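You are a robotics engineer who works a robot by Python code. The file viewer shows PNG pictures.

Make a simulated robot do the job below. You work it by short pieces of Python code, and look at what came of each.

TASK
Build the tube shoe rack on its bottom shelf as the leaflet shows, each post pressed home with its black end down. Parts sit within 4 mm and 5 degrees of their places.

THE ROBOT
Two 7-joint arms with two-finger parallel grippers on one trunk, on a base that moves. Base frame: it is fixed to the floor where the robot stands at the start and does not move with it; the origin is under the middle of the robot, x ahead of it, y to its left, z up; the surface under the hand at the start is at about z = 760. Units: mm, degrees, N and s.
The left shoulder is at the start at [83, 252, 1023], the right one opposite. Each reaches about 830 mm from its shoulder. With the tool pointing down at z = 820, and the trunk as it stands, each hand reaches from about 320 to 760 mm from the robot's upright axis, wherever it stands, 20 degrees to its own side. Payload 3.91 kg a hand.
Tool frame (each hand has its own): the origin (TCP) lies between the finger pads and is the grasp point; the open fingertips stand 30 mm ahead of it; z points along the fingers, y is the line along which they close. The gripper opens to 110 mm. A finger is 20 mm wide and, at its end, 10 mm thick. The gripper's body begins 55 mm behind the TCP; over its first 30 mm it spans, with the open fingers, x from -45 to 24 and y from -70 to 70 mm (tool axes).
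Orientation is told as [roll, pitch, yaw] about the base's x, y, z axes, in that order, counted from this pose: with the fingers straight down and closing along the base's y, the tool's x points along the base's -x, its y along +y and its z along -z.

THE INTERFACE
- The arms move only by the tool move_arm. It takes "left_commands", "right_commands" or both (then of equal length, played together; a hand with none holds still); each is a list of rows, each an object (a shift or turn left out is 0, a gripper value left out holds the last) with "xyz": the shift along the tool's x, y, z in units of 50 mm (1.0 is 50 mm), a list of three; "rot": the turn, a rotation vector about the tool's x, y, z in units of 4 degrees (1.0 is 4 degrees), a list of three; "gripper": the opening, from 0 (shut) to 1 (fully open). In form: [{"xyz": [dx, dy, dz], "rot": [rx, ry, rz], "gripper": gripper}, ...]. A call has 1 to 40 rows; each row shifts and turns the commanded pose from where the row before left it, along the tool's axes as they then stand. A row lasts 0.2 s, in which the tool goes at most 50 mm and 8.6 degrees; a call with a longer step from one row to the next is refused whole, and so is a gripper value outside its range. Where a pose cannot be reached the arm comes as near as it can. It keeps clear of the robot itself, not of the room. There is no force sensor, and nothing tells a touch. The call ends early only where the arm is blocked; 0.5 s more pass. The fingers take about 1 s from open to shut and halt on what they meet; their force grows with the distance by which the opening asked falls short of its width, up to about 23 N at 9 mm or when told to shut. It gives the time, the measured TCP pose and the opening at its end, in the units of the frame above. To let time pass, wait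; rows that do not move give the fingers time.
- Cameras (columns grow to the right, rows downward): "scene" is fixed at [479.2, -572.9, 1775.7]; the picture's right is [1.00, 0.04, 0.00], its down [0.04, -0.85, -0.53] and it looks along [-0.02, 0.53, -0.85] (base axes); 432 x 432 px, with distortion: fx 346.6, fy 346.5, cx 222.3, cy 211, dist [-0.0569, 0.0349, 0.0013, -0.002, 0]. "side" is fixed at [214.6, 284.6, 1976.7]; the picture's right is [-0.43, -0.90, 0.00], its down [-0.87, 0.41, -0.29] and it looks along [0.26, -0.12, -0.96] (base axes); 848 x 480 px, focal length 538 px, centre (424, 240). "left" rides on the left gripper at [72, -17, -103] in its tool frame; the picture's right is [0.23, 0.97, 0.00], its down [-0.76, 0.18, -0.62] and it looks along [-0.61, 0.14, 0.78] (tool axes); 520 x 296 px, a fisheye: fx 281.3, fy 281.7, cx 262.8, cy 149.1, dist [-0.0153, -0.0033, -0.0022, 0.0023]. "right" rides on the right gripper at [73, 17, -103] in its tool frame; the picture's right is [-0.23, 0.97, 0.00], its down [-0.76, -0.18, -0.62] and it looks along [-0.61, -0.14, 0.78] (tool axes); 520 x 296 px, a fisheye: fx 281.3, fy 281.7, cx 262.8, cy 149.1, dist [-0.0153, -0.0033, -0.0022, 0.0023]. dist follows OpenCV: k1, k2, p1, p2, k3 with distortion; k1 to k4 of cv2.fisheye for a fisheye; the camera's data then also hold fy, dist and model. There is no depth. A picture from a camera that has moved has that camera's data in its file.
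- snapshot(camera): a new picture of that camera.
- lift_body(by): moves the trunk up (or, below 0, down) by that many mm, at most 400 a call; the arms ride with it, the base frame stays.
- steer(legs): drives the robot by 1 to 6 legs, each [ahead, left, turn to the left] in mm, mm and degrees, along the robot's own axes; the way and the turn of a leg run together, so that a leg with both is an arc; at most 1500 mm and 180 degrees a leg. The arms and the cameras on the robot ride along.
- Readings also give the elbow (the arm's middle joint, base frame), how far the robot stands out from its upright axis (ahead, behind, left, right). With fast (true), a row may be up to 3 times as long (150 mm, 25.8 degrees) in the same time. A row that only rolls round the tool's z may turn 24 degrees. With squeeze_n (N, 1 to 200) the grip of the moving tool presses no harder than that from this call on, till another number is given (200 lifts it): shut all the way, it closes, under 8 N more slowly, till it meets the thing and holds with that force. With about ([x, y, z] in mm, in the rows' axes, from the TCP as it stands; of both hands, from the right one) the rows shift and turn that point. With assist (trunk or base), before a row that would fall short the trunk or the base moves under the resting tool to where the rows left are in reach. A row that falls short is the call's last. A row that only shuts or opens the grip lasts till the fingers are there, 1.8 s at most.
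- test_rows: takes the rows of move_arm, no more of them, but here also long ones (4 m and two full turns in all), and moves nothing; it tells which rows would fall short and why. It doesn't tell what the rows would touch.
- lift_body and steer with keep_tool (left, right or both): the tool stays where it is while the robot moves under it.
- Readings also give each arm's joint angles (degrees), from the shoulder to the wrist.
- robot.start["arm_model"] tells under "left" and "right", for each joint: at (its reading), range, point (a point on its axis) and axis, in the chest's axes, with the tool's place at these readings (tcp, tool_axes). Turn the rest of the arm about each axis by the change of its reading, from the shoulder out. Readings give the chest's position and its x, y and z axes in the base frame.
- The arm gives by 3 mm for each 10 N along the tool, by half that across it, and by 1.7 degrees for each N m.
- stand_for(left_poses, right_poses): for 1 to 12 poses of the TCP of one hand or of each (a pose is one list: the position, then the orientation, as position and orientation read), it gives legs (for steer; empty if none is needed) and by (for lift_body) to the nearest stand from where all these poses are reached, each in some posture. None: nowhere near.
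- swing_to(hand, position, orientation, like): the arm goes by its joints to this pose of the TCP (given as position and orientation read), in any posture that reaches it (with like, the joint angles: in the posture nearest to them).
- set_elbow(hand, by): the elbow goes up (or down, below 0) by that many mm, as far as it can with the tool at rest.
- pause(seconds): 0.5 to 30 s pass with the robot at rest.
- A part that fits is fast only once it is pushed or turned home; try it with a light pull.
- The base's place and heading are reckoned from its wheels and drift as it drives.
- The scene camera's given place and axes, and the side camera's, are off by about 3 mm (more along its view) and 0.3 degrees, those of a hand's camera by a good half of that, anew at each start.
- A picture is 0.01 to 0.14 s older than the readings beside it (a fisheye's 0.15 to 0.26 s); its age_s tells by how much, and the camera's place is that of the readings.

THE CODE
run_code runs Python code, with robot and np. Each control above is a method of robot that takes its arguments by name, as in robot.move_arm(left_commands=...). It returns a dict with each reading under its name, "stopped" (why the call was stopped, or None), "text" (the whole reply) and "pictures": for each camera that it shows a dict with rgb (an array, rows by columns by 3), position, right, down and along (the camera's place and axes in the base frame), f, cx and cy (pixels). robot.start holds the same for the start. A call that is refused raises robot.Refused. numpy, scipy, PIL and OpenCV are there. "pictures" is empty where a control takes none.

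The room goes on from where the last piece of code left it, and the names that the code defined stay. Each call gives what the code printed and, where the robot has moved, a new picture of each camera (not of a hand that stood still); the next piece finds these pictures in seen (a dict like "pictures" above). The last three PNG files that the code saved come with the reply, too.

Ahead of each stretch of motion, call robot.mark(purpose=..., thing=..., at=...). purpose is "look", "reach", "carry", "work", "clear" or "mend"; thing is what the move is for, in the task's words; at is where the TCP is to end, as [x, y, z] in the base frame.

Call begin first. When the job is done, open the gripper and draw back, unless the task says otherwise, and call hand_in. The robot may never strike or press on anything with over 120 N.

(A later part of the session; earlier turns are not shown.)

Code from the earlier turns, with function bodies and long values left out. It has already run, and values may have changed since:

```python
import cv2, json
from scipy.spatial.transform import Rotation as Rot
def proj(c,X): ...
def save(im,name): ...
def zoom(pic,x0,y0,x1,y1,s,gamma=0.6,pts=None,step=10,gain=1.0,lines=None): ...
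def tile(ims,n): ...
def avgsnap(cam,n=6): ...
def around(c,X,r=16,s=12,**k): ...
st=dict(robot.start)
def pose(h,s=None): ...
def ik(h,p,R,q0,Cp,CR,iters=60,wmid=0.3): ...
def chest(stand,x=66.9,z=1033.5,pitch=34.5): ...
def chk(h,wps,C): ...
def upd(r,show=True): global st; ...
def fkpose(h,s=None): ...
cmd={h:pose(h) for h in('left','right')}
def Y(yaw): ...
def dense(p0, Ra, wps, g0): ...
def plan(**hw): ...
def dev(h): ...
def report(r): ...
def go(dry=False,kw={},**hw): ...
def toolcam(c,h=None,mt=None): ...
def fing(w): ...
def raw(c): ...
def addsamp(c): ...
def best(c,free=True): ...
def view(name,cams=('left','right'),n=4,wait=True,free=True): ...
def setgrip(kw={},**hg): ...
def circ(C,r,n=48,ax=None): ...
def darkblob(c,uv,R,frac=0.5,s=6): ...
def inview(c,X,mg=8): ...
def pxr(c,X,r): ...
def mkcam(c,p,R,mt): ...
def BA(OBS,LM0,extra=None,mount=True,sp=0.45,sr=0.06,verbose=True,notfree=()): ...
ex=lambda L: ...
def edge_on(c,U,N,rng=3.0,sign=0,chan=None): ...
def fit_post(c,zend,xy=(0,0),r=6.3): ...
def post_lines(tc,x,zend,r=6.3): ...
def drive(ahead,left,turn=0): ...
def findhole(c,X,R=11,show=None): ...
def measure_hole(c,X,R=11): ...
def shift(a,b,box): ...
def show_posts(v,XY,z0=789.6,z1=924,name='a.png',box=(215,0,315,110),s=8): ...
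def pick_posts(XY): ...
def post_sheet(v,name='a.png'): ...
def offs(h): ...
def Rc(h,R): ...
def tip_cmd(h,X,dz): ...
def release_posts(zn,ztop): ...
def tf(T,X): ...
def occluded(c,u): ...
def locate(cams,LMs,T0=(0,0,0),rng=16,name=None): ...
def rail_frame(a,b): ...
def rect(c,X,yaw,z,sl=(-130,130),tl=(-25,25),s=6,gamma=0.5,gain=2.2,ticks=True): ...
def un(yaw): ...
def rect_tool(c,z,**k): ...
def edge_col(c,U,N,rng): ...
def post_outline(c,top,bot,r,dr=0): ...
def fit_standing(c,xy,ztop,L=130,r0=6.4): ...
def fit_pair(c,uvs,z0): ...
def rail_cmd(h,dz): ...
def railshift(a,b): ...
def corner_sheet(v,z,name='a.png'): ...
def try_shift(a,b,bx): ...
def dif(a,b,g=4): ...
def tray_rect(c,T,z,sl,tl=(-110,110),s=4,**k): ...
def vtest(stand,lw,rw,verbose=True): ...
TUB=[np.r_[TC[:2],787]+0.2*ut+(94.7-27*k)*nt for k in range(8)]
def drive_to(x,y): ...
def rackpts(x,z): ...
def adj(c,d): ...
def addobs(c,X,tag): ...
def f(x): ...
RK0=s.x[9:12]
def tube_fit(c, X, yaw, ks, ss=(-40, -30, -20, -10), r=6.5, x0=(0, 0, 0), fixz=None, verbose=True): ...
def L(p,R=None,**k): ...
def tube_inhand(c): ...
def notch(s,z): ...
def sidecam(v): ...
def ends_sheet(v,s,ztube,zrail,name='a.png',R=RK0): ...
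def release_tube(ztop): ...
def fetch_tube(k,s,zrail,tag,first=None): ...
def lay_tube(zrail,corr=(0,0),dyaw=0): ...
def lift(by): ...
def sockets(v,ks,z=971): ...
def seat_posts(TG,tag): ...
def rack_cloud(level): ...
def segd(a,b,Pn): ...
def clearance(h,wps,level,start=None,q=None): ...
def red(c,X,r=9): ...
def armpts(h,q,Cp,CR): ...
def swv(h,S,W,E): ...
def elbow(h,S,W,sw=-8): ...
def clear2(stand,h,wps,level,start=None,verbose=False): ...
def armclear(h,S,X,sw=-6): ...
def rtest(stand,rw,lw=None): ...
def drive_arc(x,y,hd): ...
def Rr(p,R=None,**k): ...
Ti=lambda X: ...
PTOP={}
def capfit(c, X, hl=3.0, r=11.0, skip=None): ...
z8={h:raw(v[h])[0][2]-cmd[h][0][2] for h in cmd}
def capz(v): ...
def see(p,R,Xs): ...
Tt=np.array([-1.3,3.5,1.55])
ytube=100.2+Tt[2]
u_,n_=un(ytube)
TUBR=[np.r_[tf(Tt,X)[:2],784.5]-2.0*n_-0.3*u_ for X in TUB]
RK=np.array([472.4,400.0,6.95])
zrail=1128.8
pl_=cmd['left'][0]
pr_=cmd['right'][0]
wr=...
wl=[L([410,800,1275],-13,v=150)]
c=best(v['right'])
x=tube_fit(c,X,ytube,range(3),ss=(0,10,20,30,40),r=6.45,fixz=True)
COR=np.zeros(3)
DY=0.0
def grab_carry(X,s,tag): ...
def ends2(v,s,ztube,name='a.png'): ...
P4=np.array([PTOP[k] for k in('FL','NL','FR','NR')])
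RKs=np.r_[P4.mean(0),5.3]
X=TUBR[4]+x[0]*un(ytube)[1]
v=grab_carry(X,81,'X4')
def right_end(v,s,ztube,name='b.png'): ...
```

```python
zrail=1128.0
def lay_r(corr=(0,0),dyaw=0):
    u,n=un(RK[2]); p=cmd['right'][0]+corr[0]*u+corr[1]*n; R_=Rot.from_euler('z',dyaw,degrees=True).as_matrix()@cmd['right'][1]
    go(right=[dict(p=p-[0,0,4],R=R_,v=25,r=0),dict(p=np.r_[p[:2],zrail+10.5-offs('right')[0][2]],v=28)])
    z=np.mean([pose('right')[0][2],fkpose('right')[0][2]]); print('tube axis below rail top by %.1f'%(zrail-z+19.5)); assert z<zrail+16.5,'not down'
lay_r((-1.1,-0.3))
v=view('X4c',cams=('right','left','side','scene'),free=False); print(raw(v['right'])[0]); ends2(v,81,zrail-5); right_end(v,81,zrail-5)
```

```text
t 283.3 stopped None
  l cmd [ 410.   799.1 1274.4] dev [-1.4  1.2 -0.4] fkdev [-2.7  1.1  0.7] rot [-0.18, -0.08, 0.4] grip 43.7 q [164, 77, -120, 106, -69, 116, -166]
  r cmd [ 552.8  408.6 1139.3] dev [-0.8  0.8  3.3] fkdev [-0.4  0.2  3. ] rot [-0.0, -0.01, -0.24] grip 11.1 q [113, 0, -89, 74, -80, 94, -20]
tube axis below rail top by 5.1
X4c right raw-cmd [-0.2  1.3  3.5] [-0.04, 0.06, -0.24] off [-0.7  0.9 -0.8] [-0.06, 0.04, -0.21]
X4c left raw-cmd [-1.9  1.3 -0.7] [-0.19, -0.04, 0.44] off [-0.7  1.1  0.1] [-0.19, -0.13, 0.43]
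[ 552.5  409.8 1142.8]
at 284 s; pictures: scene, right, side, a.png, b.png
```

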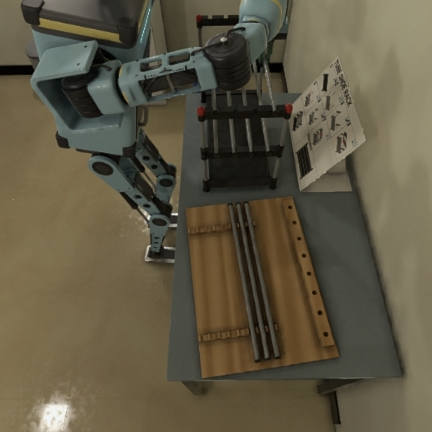

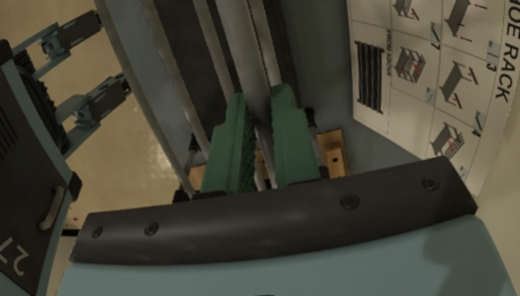

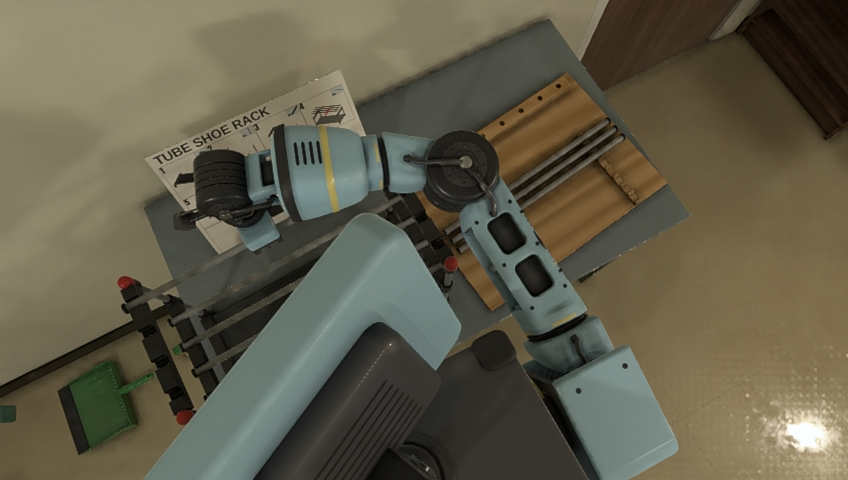

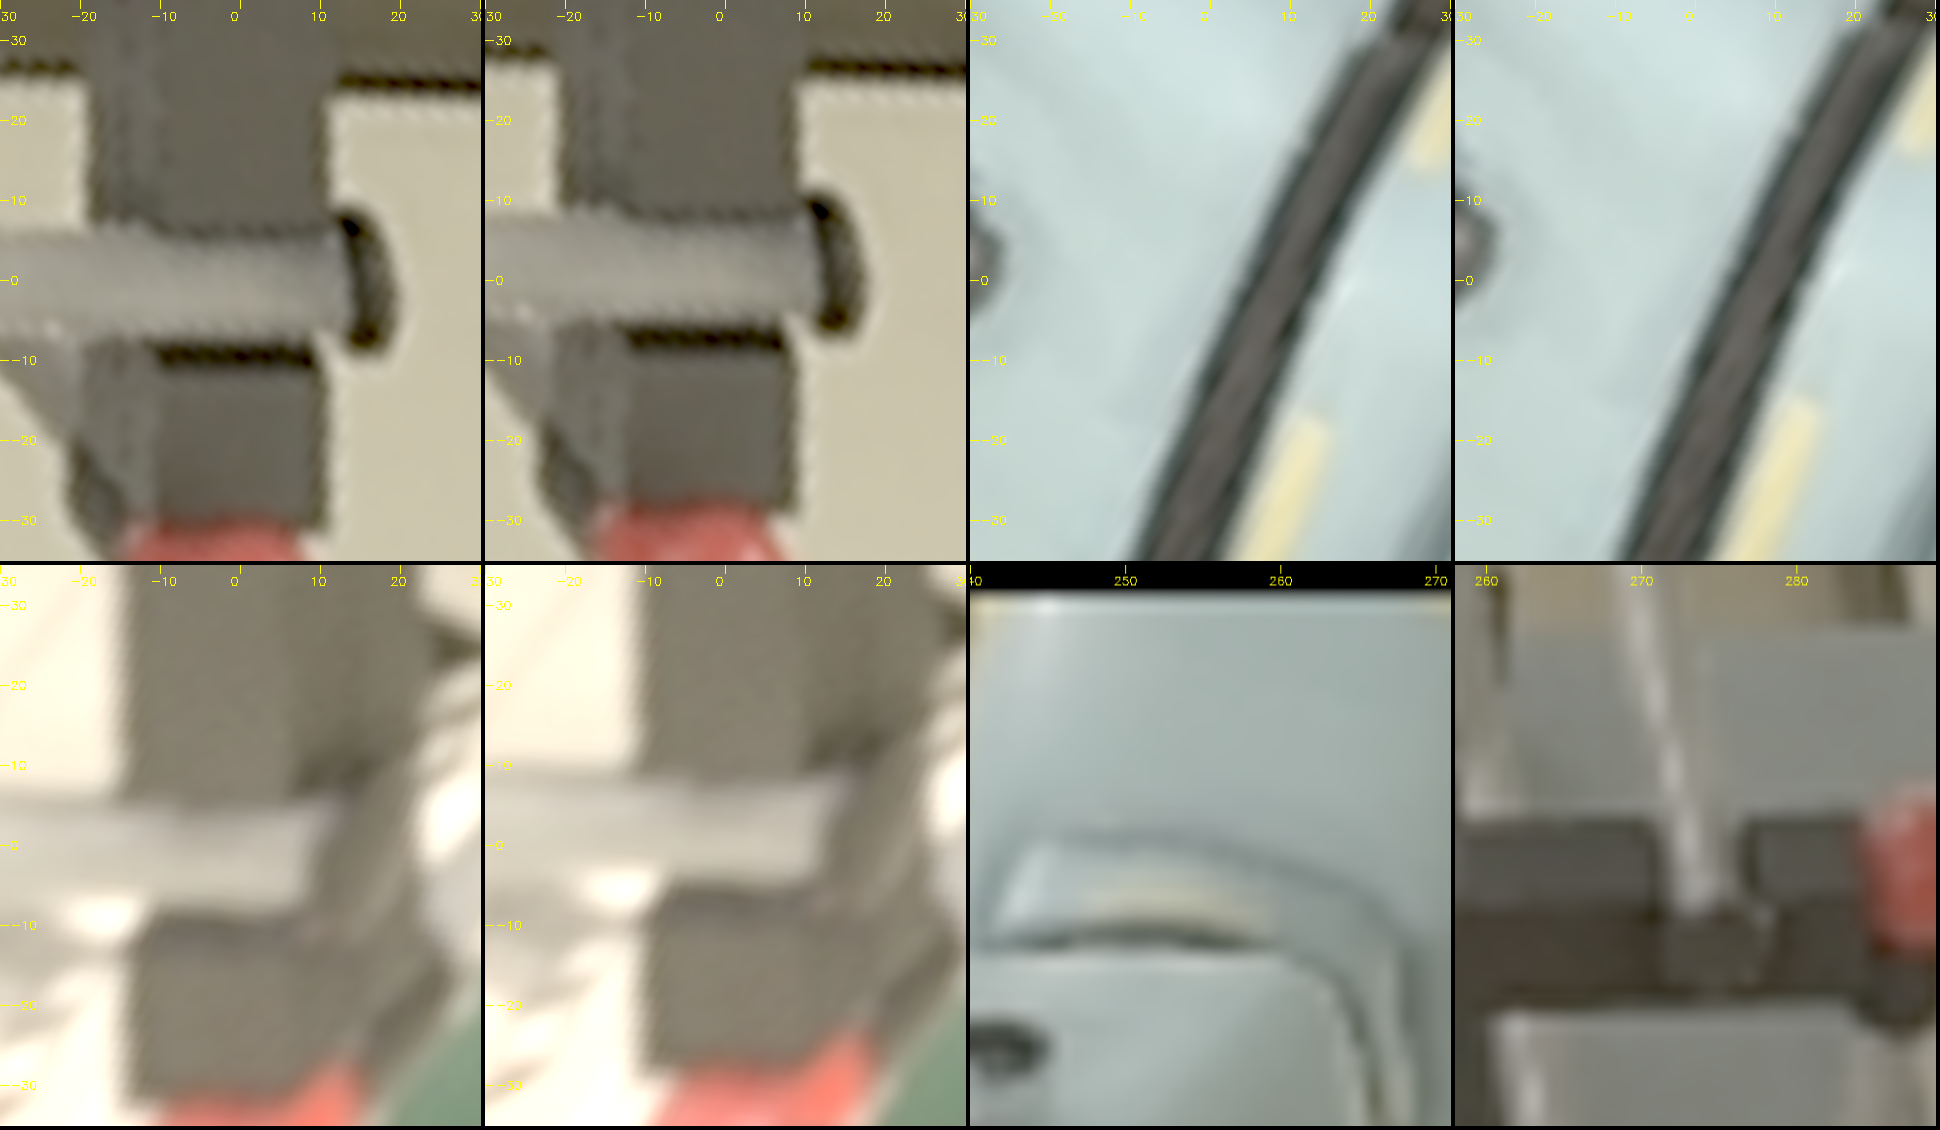

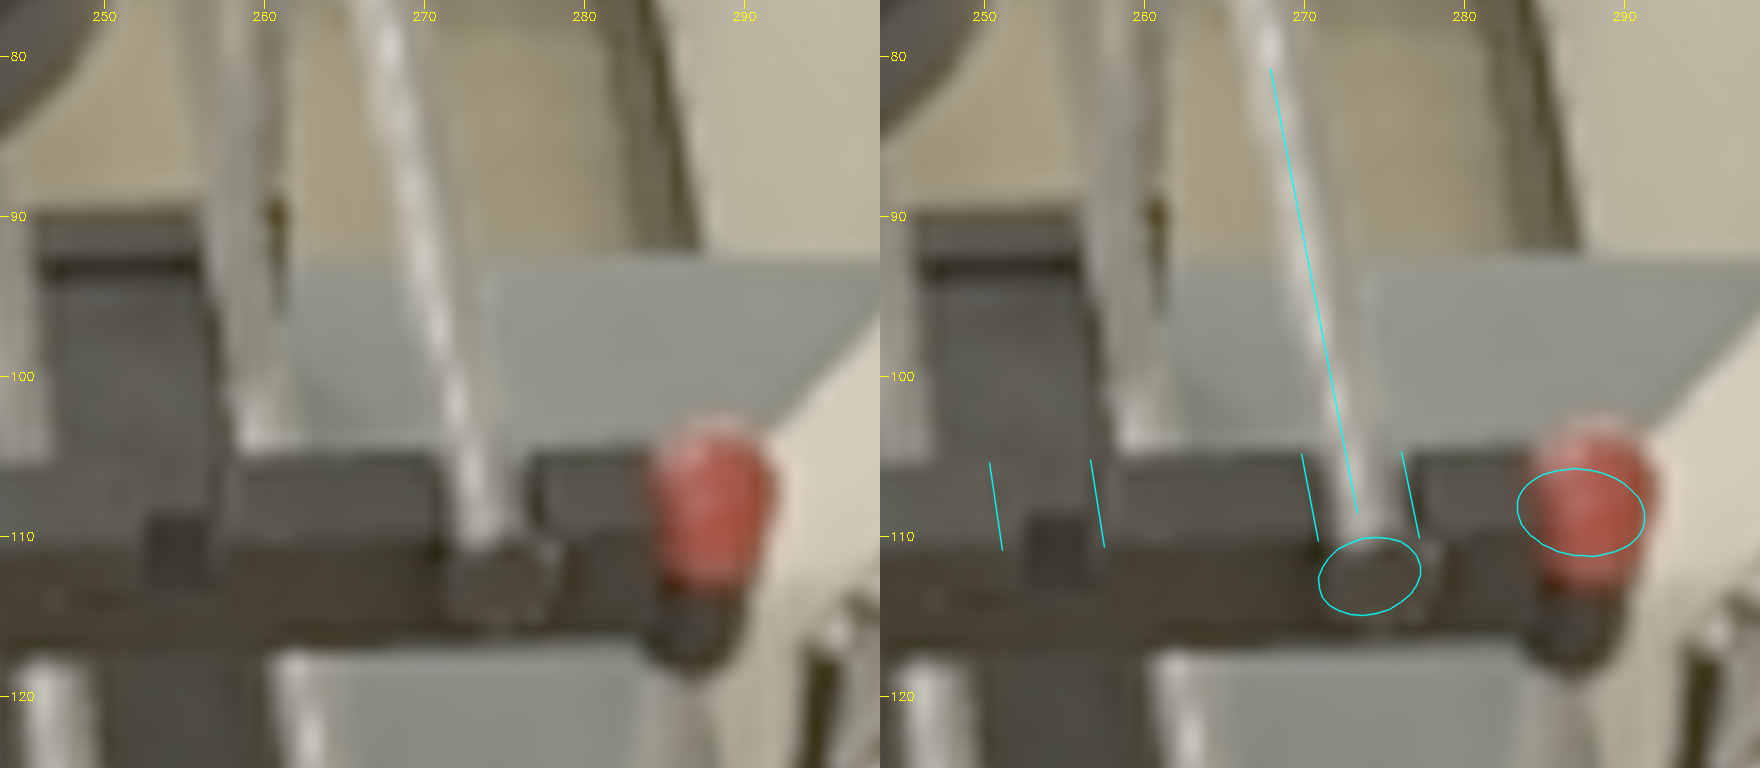

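```python
def next_tube(k,s,tag):
    p=cmd['right'][0]+offs('right')[0]; X=TUBR[k]
    robot.mark(purpose='clear',thing='tube',at=[float(p[0]),float(p[1]),1188.])
    setgrip(right=0.2)
    robot.mark(purpose='reach',thing='tube',at=[float(X[0]),float(X[1]),804.])
    wr=[Rr([p[0],p[1],1190],v=130,r=22),Rr([X[0]+0.25*(p[0]-X[0]),-90,1190],-81,v=235,r=130),Rr([X[0],X[1]+6,915],ytube-180,v=235,r=40,g=0.157),Rr(X+[0,0,62],ytube-180,v=150,g=0.157)]
    clear2(st['robot x, y, heading'],'right',wr,4)
    go(right=wr)
    v=view(tag+'a',cams=('right',),n=2); c=best(v['right'])
    x=tube_fit(c,X,ytube,range(min(3,8-k)),ss=(0,10,20,30,40),r=6.45,fixz=True); assert abs(x[0])<3
    v=grab_carry(X+x[0]*un(ytube)[1],s,tag)
    u,n=un(RK[2]); p,R=raw(v['right']); d=p-notch(s,0); print('kinematic offset du %.1f dn %.1f dyaw %.2f'%(d@u,d@n,np.degrees(np.arctan2(-R[1,0],-R[0,0]))-RK[2]+90))
    ends2(v,s,zrail+14.5); right_end(v,s,zrail+14.5); return v
COR=-0.8*un(RK[2])[0]
v=next_tube(5,27,'X5')
```

```text
t 284.5 stopped None
  l cmd [ 410.   799.1 1274.4] dev [-1.2  1.2  0.1] fkdev [-2.6  1.   1.1] rot [-0.09, -0.1, 0.39] grip 43.7 q [164, 77, -120, 106, -69, 116, -166]
  r cmd [ 552.8  408.6 1139.3] dev [-1.1  1.2 -1.3] fkdev [-0.9  0.2 -1.4] rot [-0.0, -0.01, -0.24] grip 22.4 q [113, 1, -89, 75, -80, 94, -19]
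[95.5, 328.4, 2.8] right clear upper/fore/wrist/body [68. 73. 67. 50.] worst at [553.0, 409.0, 1139.0, 458.0, 122.0, 1263.0]
t 289.4 stopped None
  l cmd [ 410.   799.1 1274.4] dev [-1.   1.2 -0.2] fkdev [-2.7  0.6  1.3] rot [-0.09, -0.1, 0.39] grip 43.7 q [163, 77, -120, 106, -69, 116, -166]
  r cmd [ 525.8 -172.2  847.3] dev [-1.4  0.7 -0.7] fkdev [-2.4  0.  -0.4] rot [-0.12, -0.17, -0.26] grip 16.9 q [82, 72, -101, 86, -95, 60, -83]
X5a right raw-cmd [-1.   0.8 -0.3] [-0.15, -0.15, -0.34] off [-0.8  0.9 -0.7] [-0.11, -0.06, -0.28]
t 0.35 z 784.50 dyaw 0.13 r 6.57 rms 0.42 n 30
t 291.2 stopped None
  l cmd [ 410.   799.1 1274.4] dev [-0.9  1.3 -0.3] fkdev [-1.9  1.9  0.2] rot [-0.18, -0.08, 0.4] grip 43.7 q [164, 77, -120, 106, -69, 116, -166]
  r cmd [ 525.5 -172.3  804.7] dev [-1.2 -0.1  0.3] fkdev [-0.8  0.5 -0.1] rot [-0.09, -0.16, -0.13] grip 16.9 q [80, 68, -105, 81, -93, 54, -85]
t 291.7 stopped None
  l cmd [ 410.   799.1 1274.4] dev [-0.9  1.3 -0.4] fkdev [-1.9  1.9  0.2] rot [-0.18, -0.08, 0.4] grip 43.7 q [164, 77, -120, 106, -69, 116, -166]
  r cmd [ 525.5 -172.3  804.7] dev [-1.1 -0.1  0.3] fkdev [-0.8  0.6 -0.1] rot [-0.09, -0.16, -0.13] grip 11.2 q [80, 68, -105, 81, -93, 54, -85]
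X5g right raw-cmd [-0.6  0.5  0.5] [-0.06, -0.16, -0.14] off [-0.8  0.8 -0.5] [-0.08, -0.11, -0.2]
tube clearance on the way 28.99790638393774
t 297.3 stopped None
  l cmd [ 410.   799.1 1274.4] dev [-0.9  1.3 -0.3] fkdev [-2.8  1.9 -0.2] rot [-0.18, -0.08, 0.4] grip 43.7 q [163, 77, -120, 106, -69, 116, -166]
  r cmd [ 499.2  402.3 1162.5] dev [-0.3 -1.3 -0.1] fkdev [-0.9  0.9 -1.7] rot [0.12, -0.09, -0.25] grip 11.2 q [115, 4, -87, 87, -77, 94, -10]
X5b right raw-cmd [-0.2  0.2 -0.9] [0.17, -0.1, -0.21] off [-0.7  0.7 -0.5] [0.06, -0.11, -0.2]
X5b left raw-cmd [-1.6  1.4 -0.6] [-0.21, -0.11, 0.44] off [-0.8  1.1 -0. ] [-0.2, -0.12, 0.44]
grip height 20.6602468700047
t -0.18 z 19.50 dyaw 0.09 r 6.41 rms 0.13 n 25
kinematic offset du -0.3 dn -0.7 dyaw -0.00
at 298 s; pictures: scene, right, side, a.png, b.png
```

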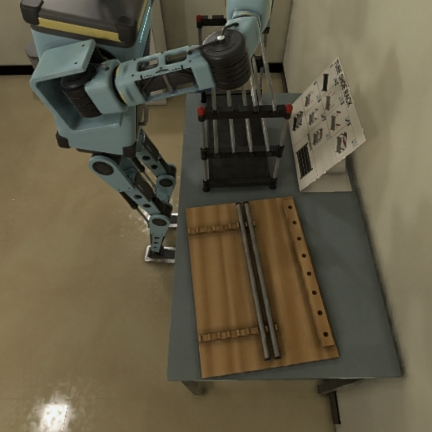

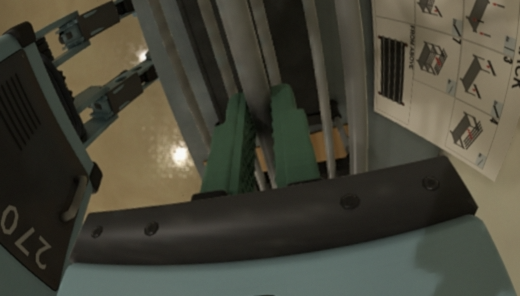

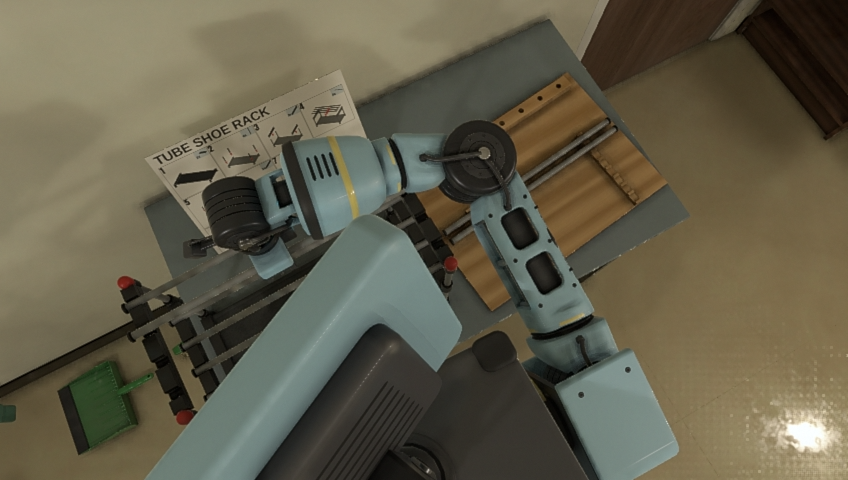

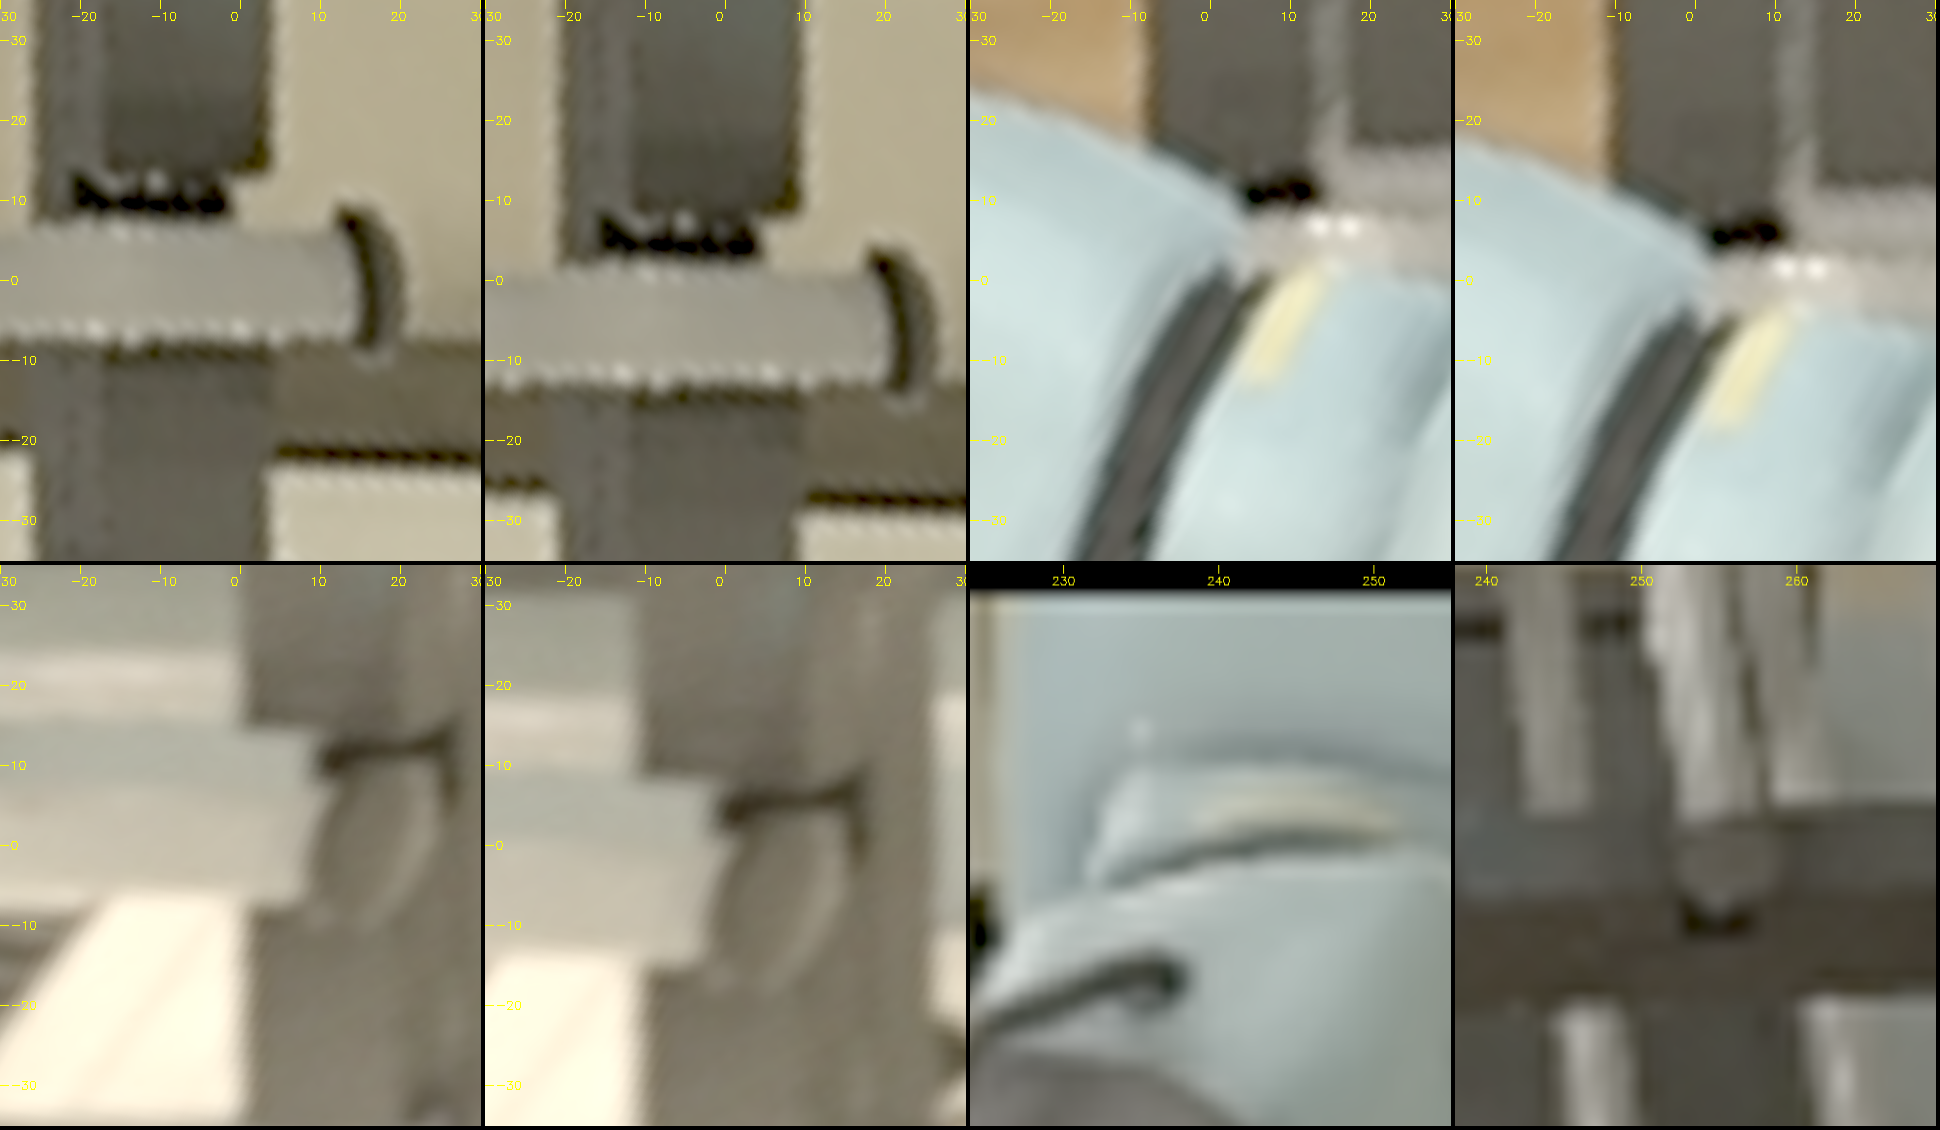

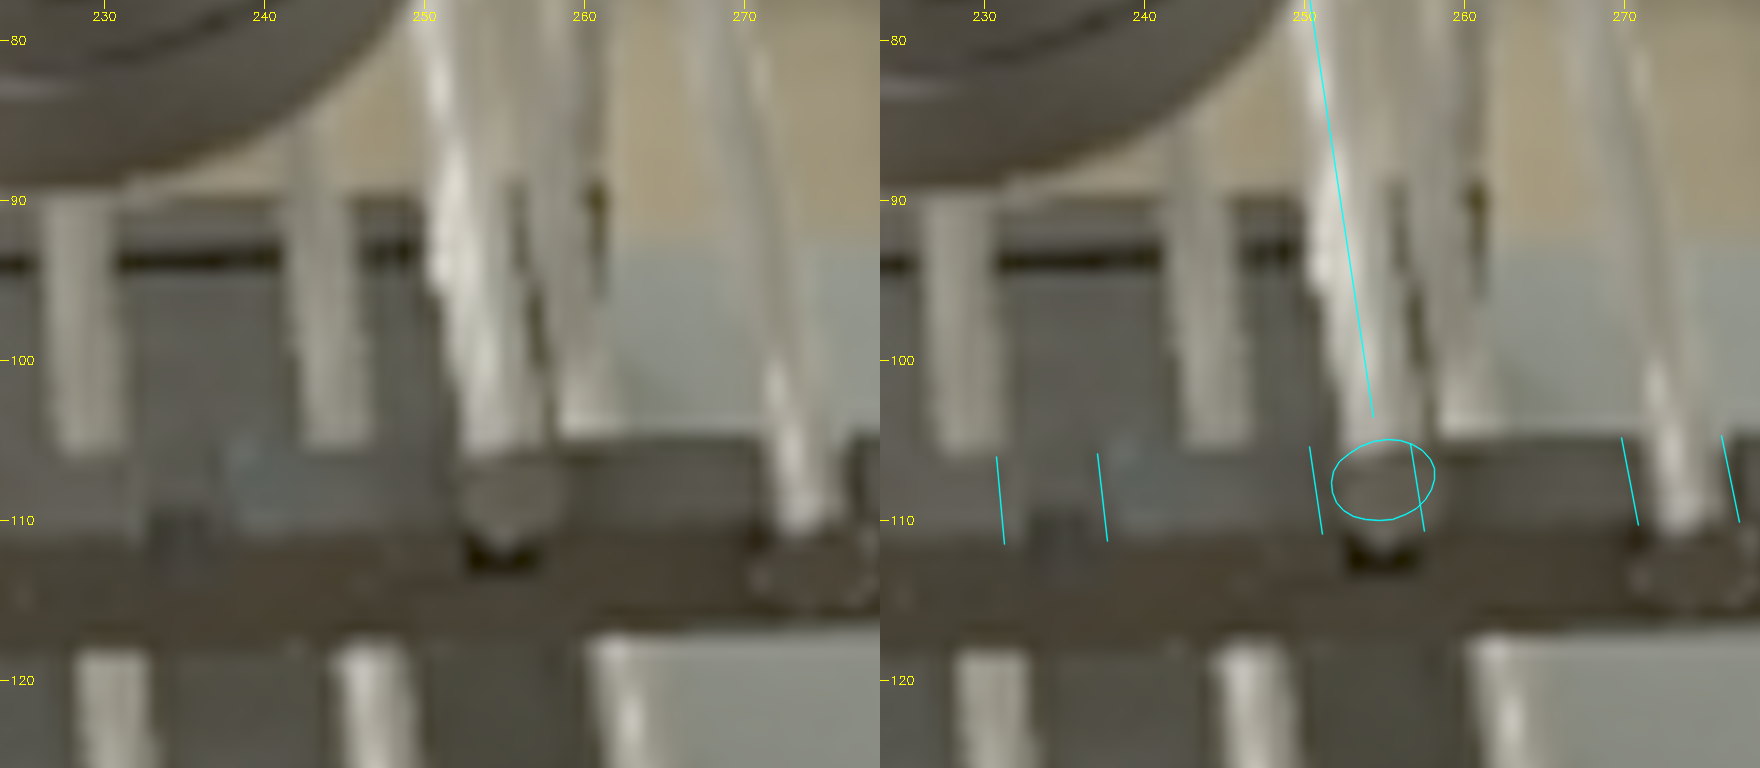

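```python
lay_r((-0.1,-0.2))
v=next_tube(6,-27,'X6')
```

```text
t 299.1 stopped None
  l cmd [ 410.   799.1 1274.4] dev [-1.9  1.1  0.3] fkdev [-2.6  0.3  0.4] rot [-0.09, -0.1, 0.39] grip 43.7 q [163, 77, -120, 106, -69, 115, -166]
  r cmd [ 499.1  402.1 1139. ] dev [ 0.8 -0.2  2.8] fkdev [-0.1  0.   3.7] rot [0.14, -0.29, -0.25] grip 11.2 q [114, 4, -88, 88, -78, 93, -10]
tube axis below rail top by 5.2
t 299.9 stopped None
  l cmd [ 410.   799.1 1274.4] dev [-1.6  1.1  0.6] fkdev [-3.5  1.7  0.9] rot [-0.09, -0.1, 0.39] grip 43.7 q [163, 77, -120, 106, -69, 116, -166]
  r cmd [ 499.1  402.1 1139. ] dev [-1.1 -0.5 -0.7] fkdev [-1.6  1.1 -1.4] rot [-0.08, -0.11, -0.25] grip 21.9 q [113, 4, -89, 88, -79, 92, -10]
[95.5, 328.4, 2.8] right clear upper/fore/wrist/body [71. 74. 67. 50.] worst at [499.0, 402.0, 1139.0, 460.0, 103.0, 1259.0]
t 304.8 stopped None
  l cmd [ 410.   799.1 1274.4] dev [-2.7  0.9  0.1] fkdev [-3.1  1.5  0.3] rot [-0.18, -0.08, 0.4] grip 43.7 q [163, 77, -120, 106, -69, 116, -166]
  r cmd [ 552.2 -166.5  847. ] dev [-1.3  1.4 -0.6] fkdev [-2.2  2.1 -1.6] rot [-0.16, -0.05, -0.15] grip 17.4 q [83, 68, -101, 81, -93, 61, -85]
X6a right raw-cmd [-1.2  1.9 -0.3] [-0.19, -0.03, -0.14] off [-0.7  0.9 -0.5] [-0.08, -0.06, -0.17]
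t 0.70 z 784.50 dyaw 0.16 r 6.50 rms 0.22 n 20
t 306.7 stopped None
  l cmd [ 410.   799.1 1274.4] dev [-2.8  0.8  0.1] fkdev [-3.1  1.5  0.3] rot [-0.09, -0.1, 0.39] grip 43.7 q [163, 77, -120, 106, -69, 116, -166]
  r cmd [ 551.6 -166.9  804.5] dev [-0.5  0.4 -1.4] fkdev [-1.9  1.6 -0.7] rot [-0.29, -0.01, -0.12] grip 17.4 q [78, 64, -101, 75, -92, 56, -86]
t 307.3 stopped None
  l cmd [ 410.   799.1 1274.4] dev [-2.8  0.8  0. ] fkdev [-3.1  1.5  0.3] rot [-0.18, -0.08, 0.4] grip 43.7 q [163, 77, -120, 106, -69, 116, -166]
  r cmd [ 551.6 -166.9  804.5] dev [-0.5  0.4 -1.4] fkdev [-1.9  1.6 -0.7] rot [-0.29, -0.01, -0.12] grip 11.2 q [78, 64, -101, 75, -92, 56, -86]
X6g right raw-cmd [-0.4  1.6 -0.8] [-0.32, 0.02, -0.11] off [-0.7  1.  -0.5] [-0.21, -0.02, -0.14]
tube clearance on the way 28.612686727599097
t 312.9 stopped None
  l cmd [ 410.   799.1 1274.4] dev [-2.7  1.2  0.3] fkdev [-1.3  1.   0.6] rot [-0.09, -0.1, 0.39] grip 43.7 q [163, 77, -120, 105, -69, 116, -166]
  r cmd [ 445.5  395.6 1162.5] dev [ 0.3  2.4 -1.9] fkdev [ 1.   0.9 -2. ] rot [0.18, 0.13, -0.29] grip 11.2 q [117, 6, -87, 98, -74, 92, 0]
X6b right raw-cmd [ 1.1  1.8 -1.1] [0.15, 0.16, -0.3] off [-0.4  1.2 -0.6] [-0.01, 0.08, -0.23]
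X6b left raw-cmd [-2.1  1.4 -0.1] [-0.21, -0.11, 0.44] off [-1.1  1.2 -0.1] [-0.2, -0.11, 0.44]
grip height 19.22561580089871
t -0.23 z 19.50 dyaw 0.02 r 6.43 rms 0.14 n 25
kinematic offset du 1.1 dn 0.6 dyaw -0.16
at 313 s; pictures: scene, right, side, a.png, b.png
```

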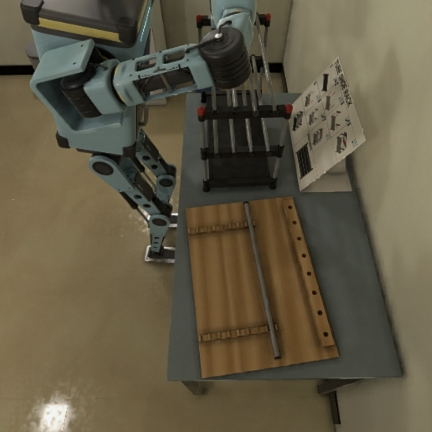

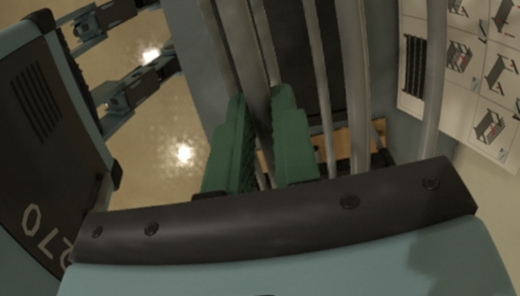

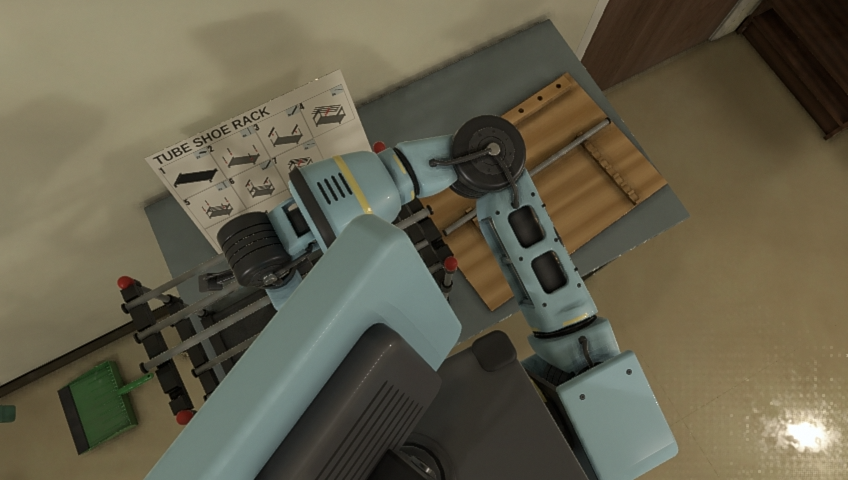

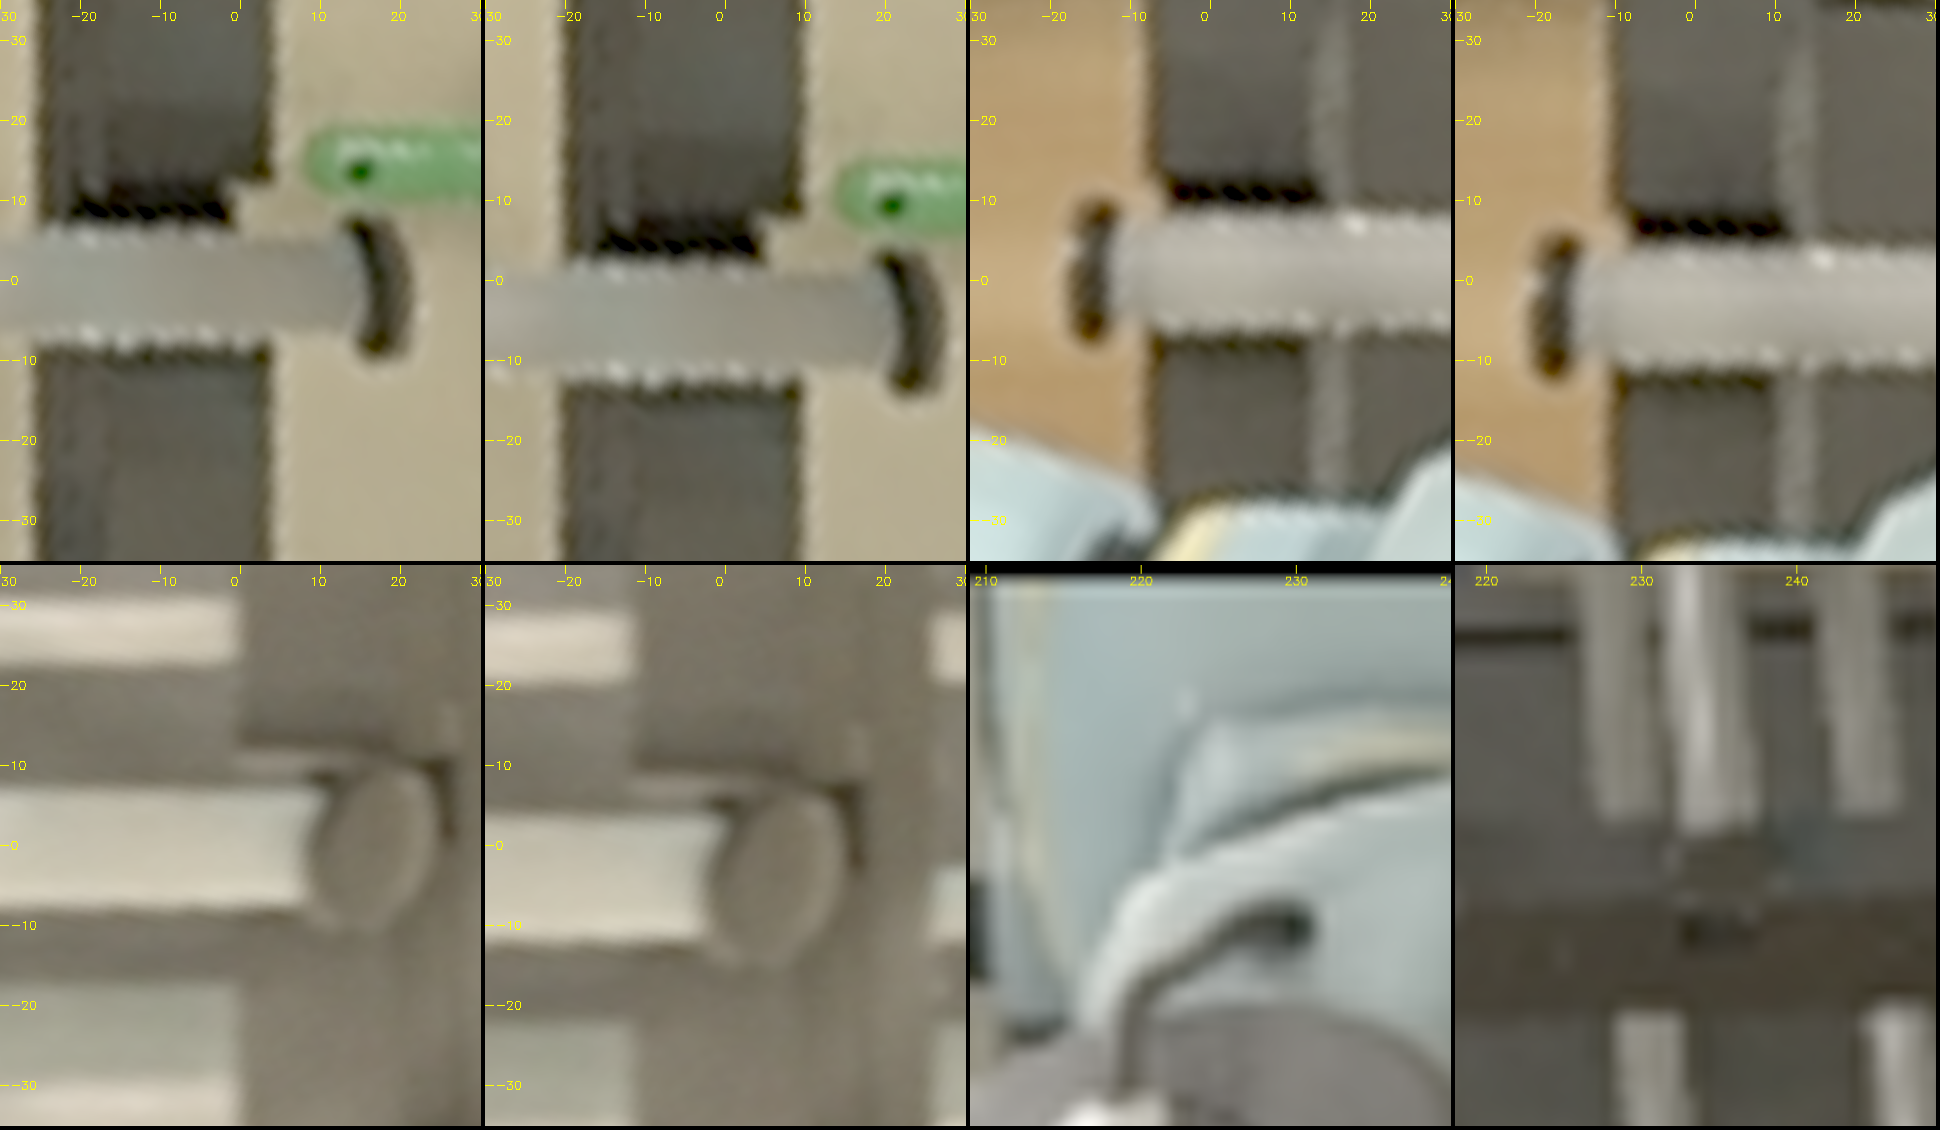

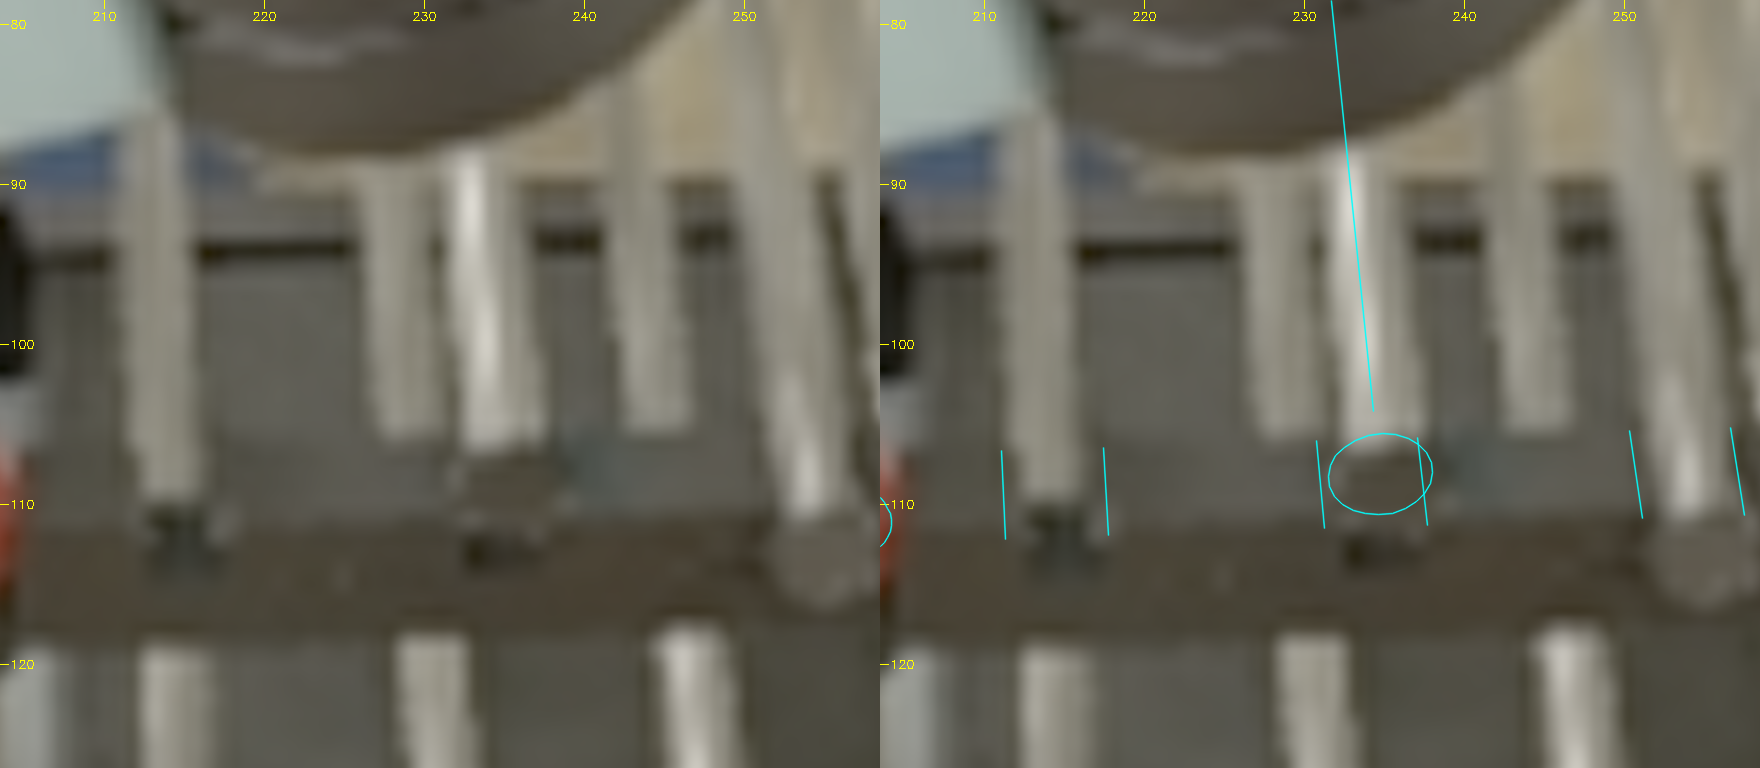

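```python
lay_r((0.0,-0.6),0.15)
COR=-0.8*un(RK[2])[0]-0.4*un(RK[2])[1]; DY=0.08
v=next_tube(7,-81,'X7')
```

```text
t 314.6 stopped None
  l cmd [ 410.   799.1 1274.4] dev [-2.   1.  -0.8] fkdev [-1.7  0.9  0.4] rot [-0.18, -0.08, 0.4] grip 43.7 q [163, 77, -120, 105, -69, 116, -166]
  r cmd [ 445.6  395.  1139.1] dev [-0.9  1.2  1.9] fkdev [0.9 0.5 2.6] rot [0.1, -0.08, -0.44] grip 11.2 q [116, 6, -88, 100, -76, 90, 0]
tube axis below rail top by 6.1
t 315.2 stopped None
  l cmd [ 410.   799.1 1274.4] dev [-1.7  0.9 -0.6] fkdev [-2.5  2.2  1.2] rot [-0.09, -0.1, 0.39] grip 43.7 q [163, 77, -120, 105, -69, 116, -166]
  r cmd [ 445.6  395.  1139.1] dev [ 0.4 -0.1 -2.7] fkdev [-0.2  1.6 -1.5] rot [0.0, -0.09, -0.04] grip 22.3 q [115, 6, -89, 100, -77, 90, 0]
[95.5, 328.4, 2.8] right clear upper/fore/wrist/body [72. 73. 67. 50.] worst at [446.0, 395.0, 1139.0, 461.0, 94.0, 1256.0]
t 320.3 stopped None
  l cmd [ 410.   799.1 1274.4] dev [-1.5  1.  -0.8] fkdev [-1.   0.7  0.1] rot [-0.09, -0.1, 0.39] grip 43.7 q [164, 77, -120, 105, -69, 116, -166]
  r cmd [ 578.3 -161.5  847.1] dev [-0.3  0.2 -2.4] fkdev [-0.3 -1.3 -1.6] rot [0.15, -0.2, -0.18] grip 17.1 q [82, 64, -98, 75, -92, 62, -87]
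X7a right raw-cmd [-0.3  0.3 -1.7] [0.17, -0.17, -0.12] off [-0.4  1.  -0.8] [0.09, -0.06, -0.17]
t 0.66 z 784.50 dyaw 0.07 r 6.61 rms 0.28 n 10
t 322.2 stopped None
  l cmd [ 410.   799.1 1274.4] dev [-2.2  0.2  0.5] fkdev [-0.8  0.7  0. ] rot [-0.09, -0.1, 0.39] grip 43.7 q [164, 77, -120, 105, -69, 116, -166]
  r cmd [ 577.7 -161.5  804.8] dev [-0.6  0.4 -1.5] fkdev [ 0.3  0.3 -1.3] rot [-0.03, 0.02, -0.02] grip 17.1 q [78, 60, -98, 69, -91, 58, -89]
t 322.7 stopped None
  l cmd [ 410.   799.1 1274.4] dev [-2.3  0.1  0.5] fkdev [-0.9  0.8  0. ] rot [-0.18, -0.08, 0.4] grip 43.7 q [164, 77, -120, 105, -69, 116, -166]
  r cmd [ 577.7 -161.5  804.8] dev [-0.7  0.4 -1.5] fkdev [-0.2 -0.7 -1.1] rot [-0.03, 0.02, -0.02] grip 11.2 q [78, 60, -98, 69, -91, 58, -89]
X7g right raw-cmd [ 0.1  0.5 -1.1] [-0.06, -0.02, 0.02] off [-0.3  0.9 -0.9] [0.01, -0.04, -0.07]
tube clearance on the way 29.63491224299625
t 328.3 stopped None
  l cmd [ 410.   799.1 1274.4] dev [-2.2  0.2  0.6] fkdev [-0.9  1.2  0.7] rot [-0.09, -0.1, 0.39] grip 43.7 q [163, 77, -120, 105, -69, 115, -166]
  r cmd [ 391.6  388.8 1162.9] dev [ 1.4  2.3 -2.3] fkdev [ 1.6  1.7 -1.8] rot [-0.09, -0.05, 0.1] grip 11.2 q [120, 6, -87, 108, -72, 89, 8]
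X7b right raw-cmd [ 1.4  2.4 -1.8] [-0.04, 0.02, 0.11] off [-0.   1.2 -1. ] [-0.02, -0.01, 0.03]
X7b left raw-cmd [-1.8  1.  -0. ] [-0.21, -0.11, 0.44] off [-1.2  1.2 -0. ] [-0.21, -0.11, 0.44]
grip height 19.203916668077795
t -0.39 z 19.50 dyaw 0.12 r 6.53 rms 0.11 n 25
kinematic offset du 1.1 dn 0.8 dyaw 0.26
at 329 s; pictures: scene, right, side, a.png, b.png
```

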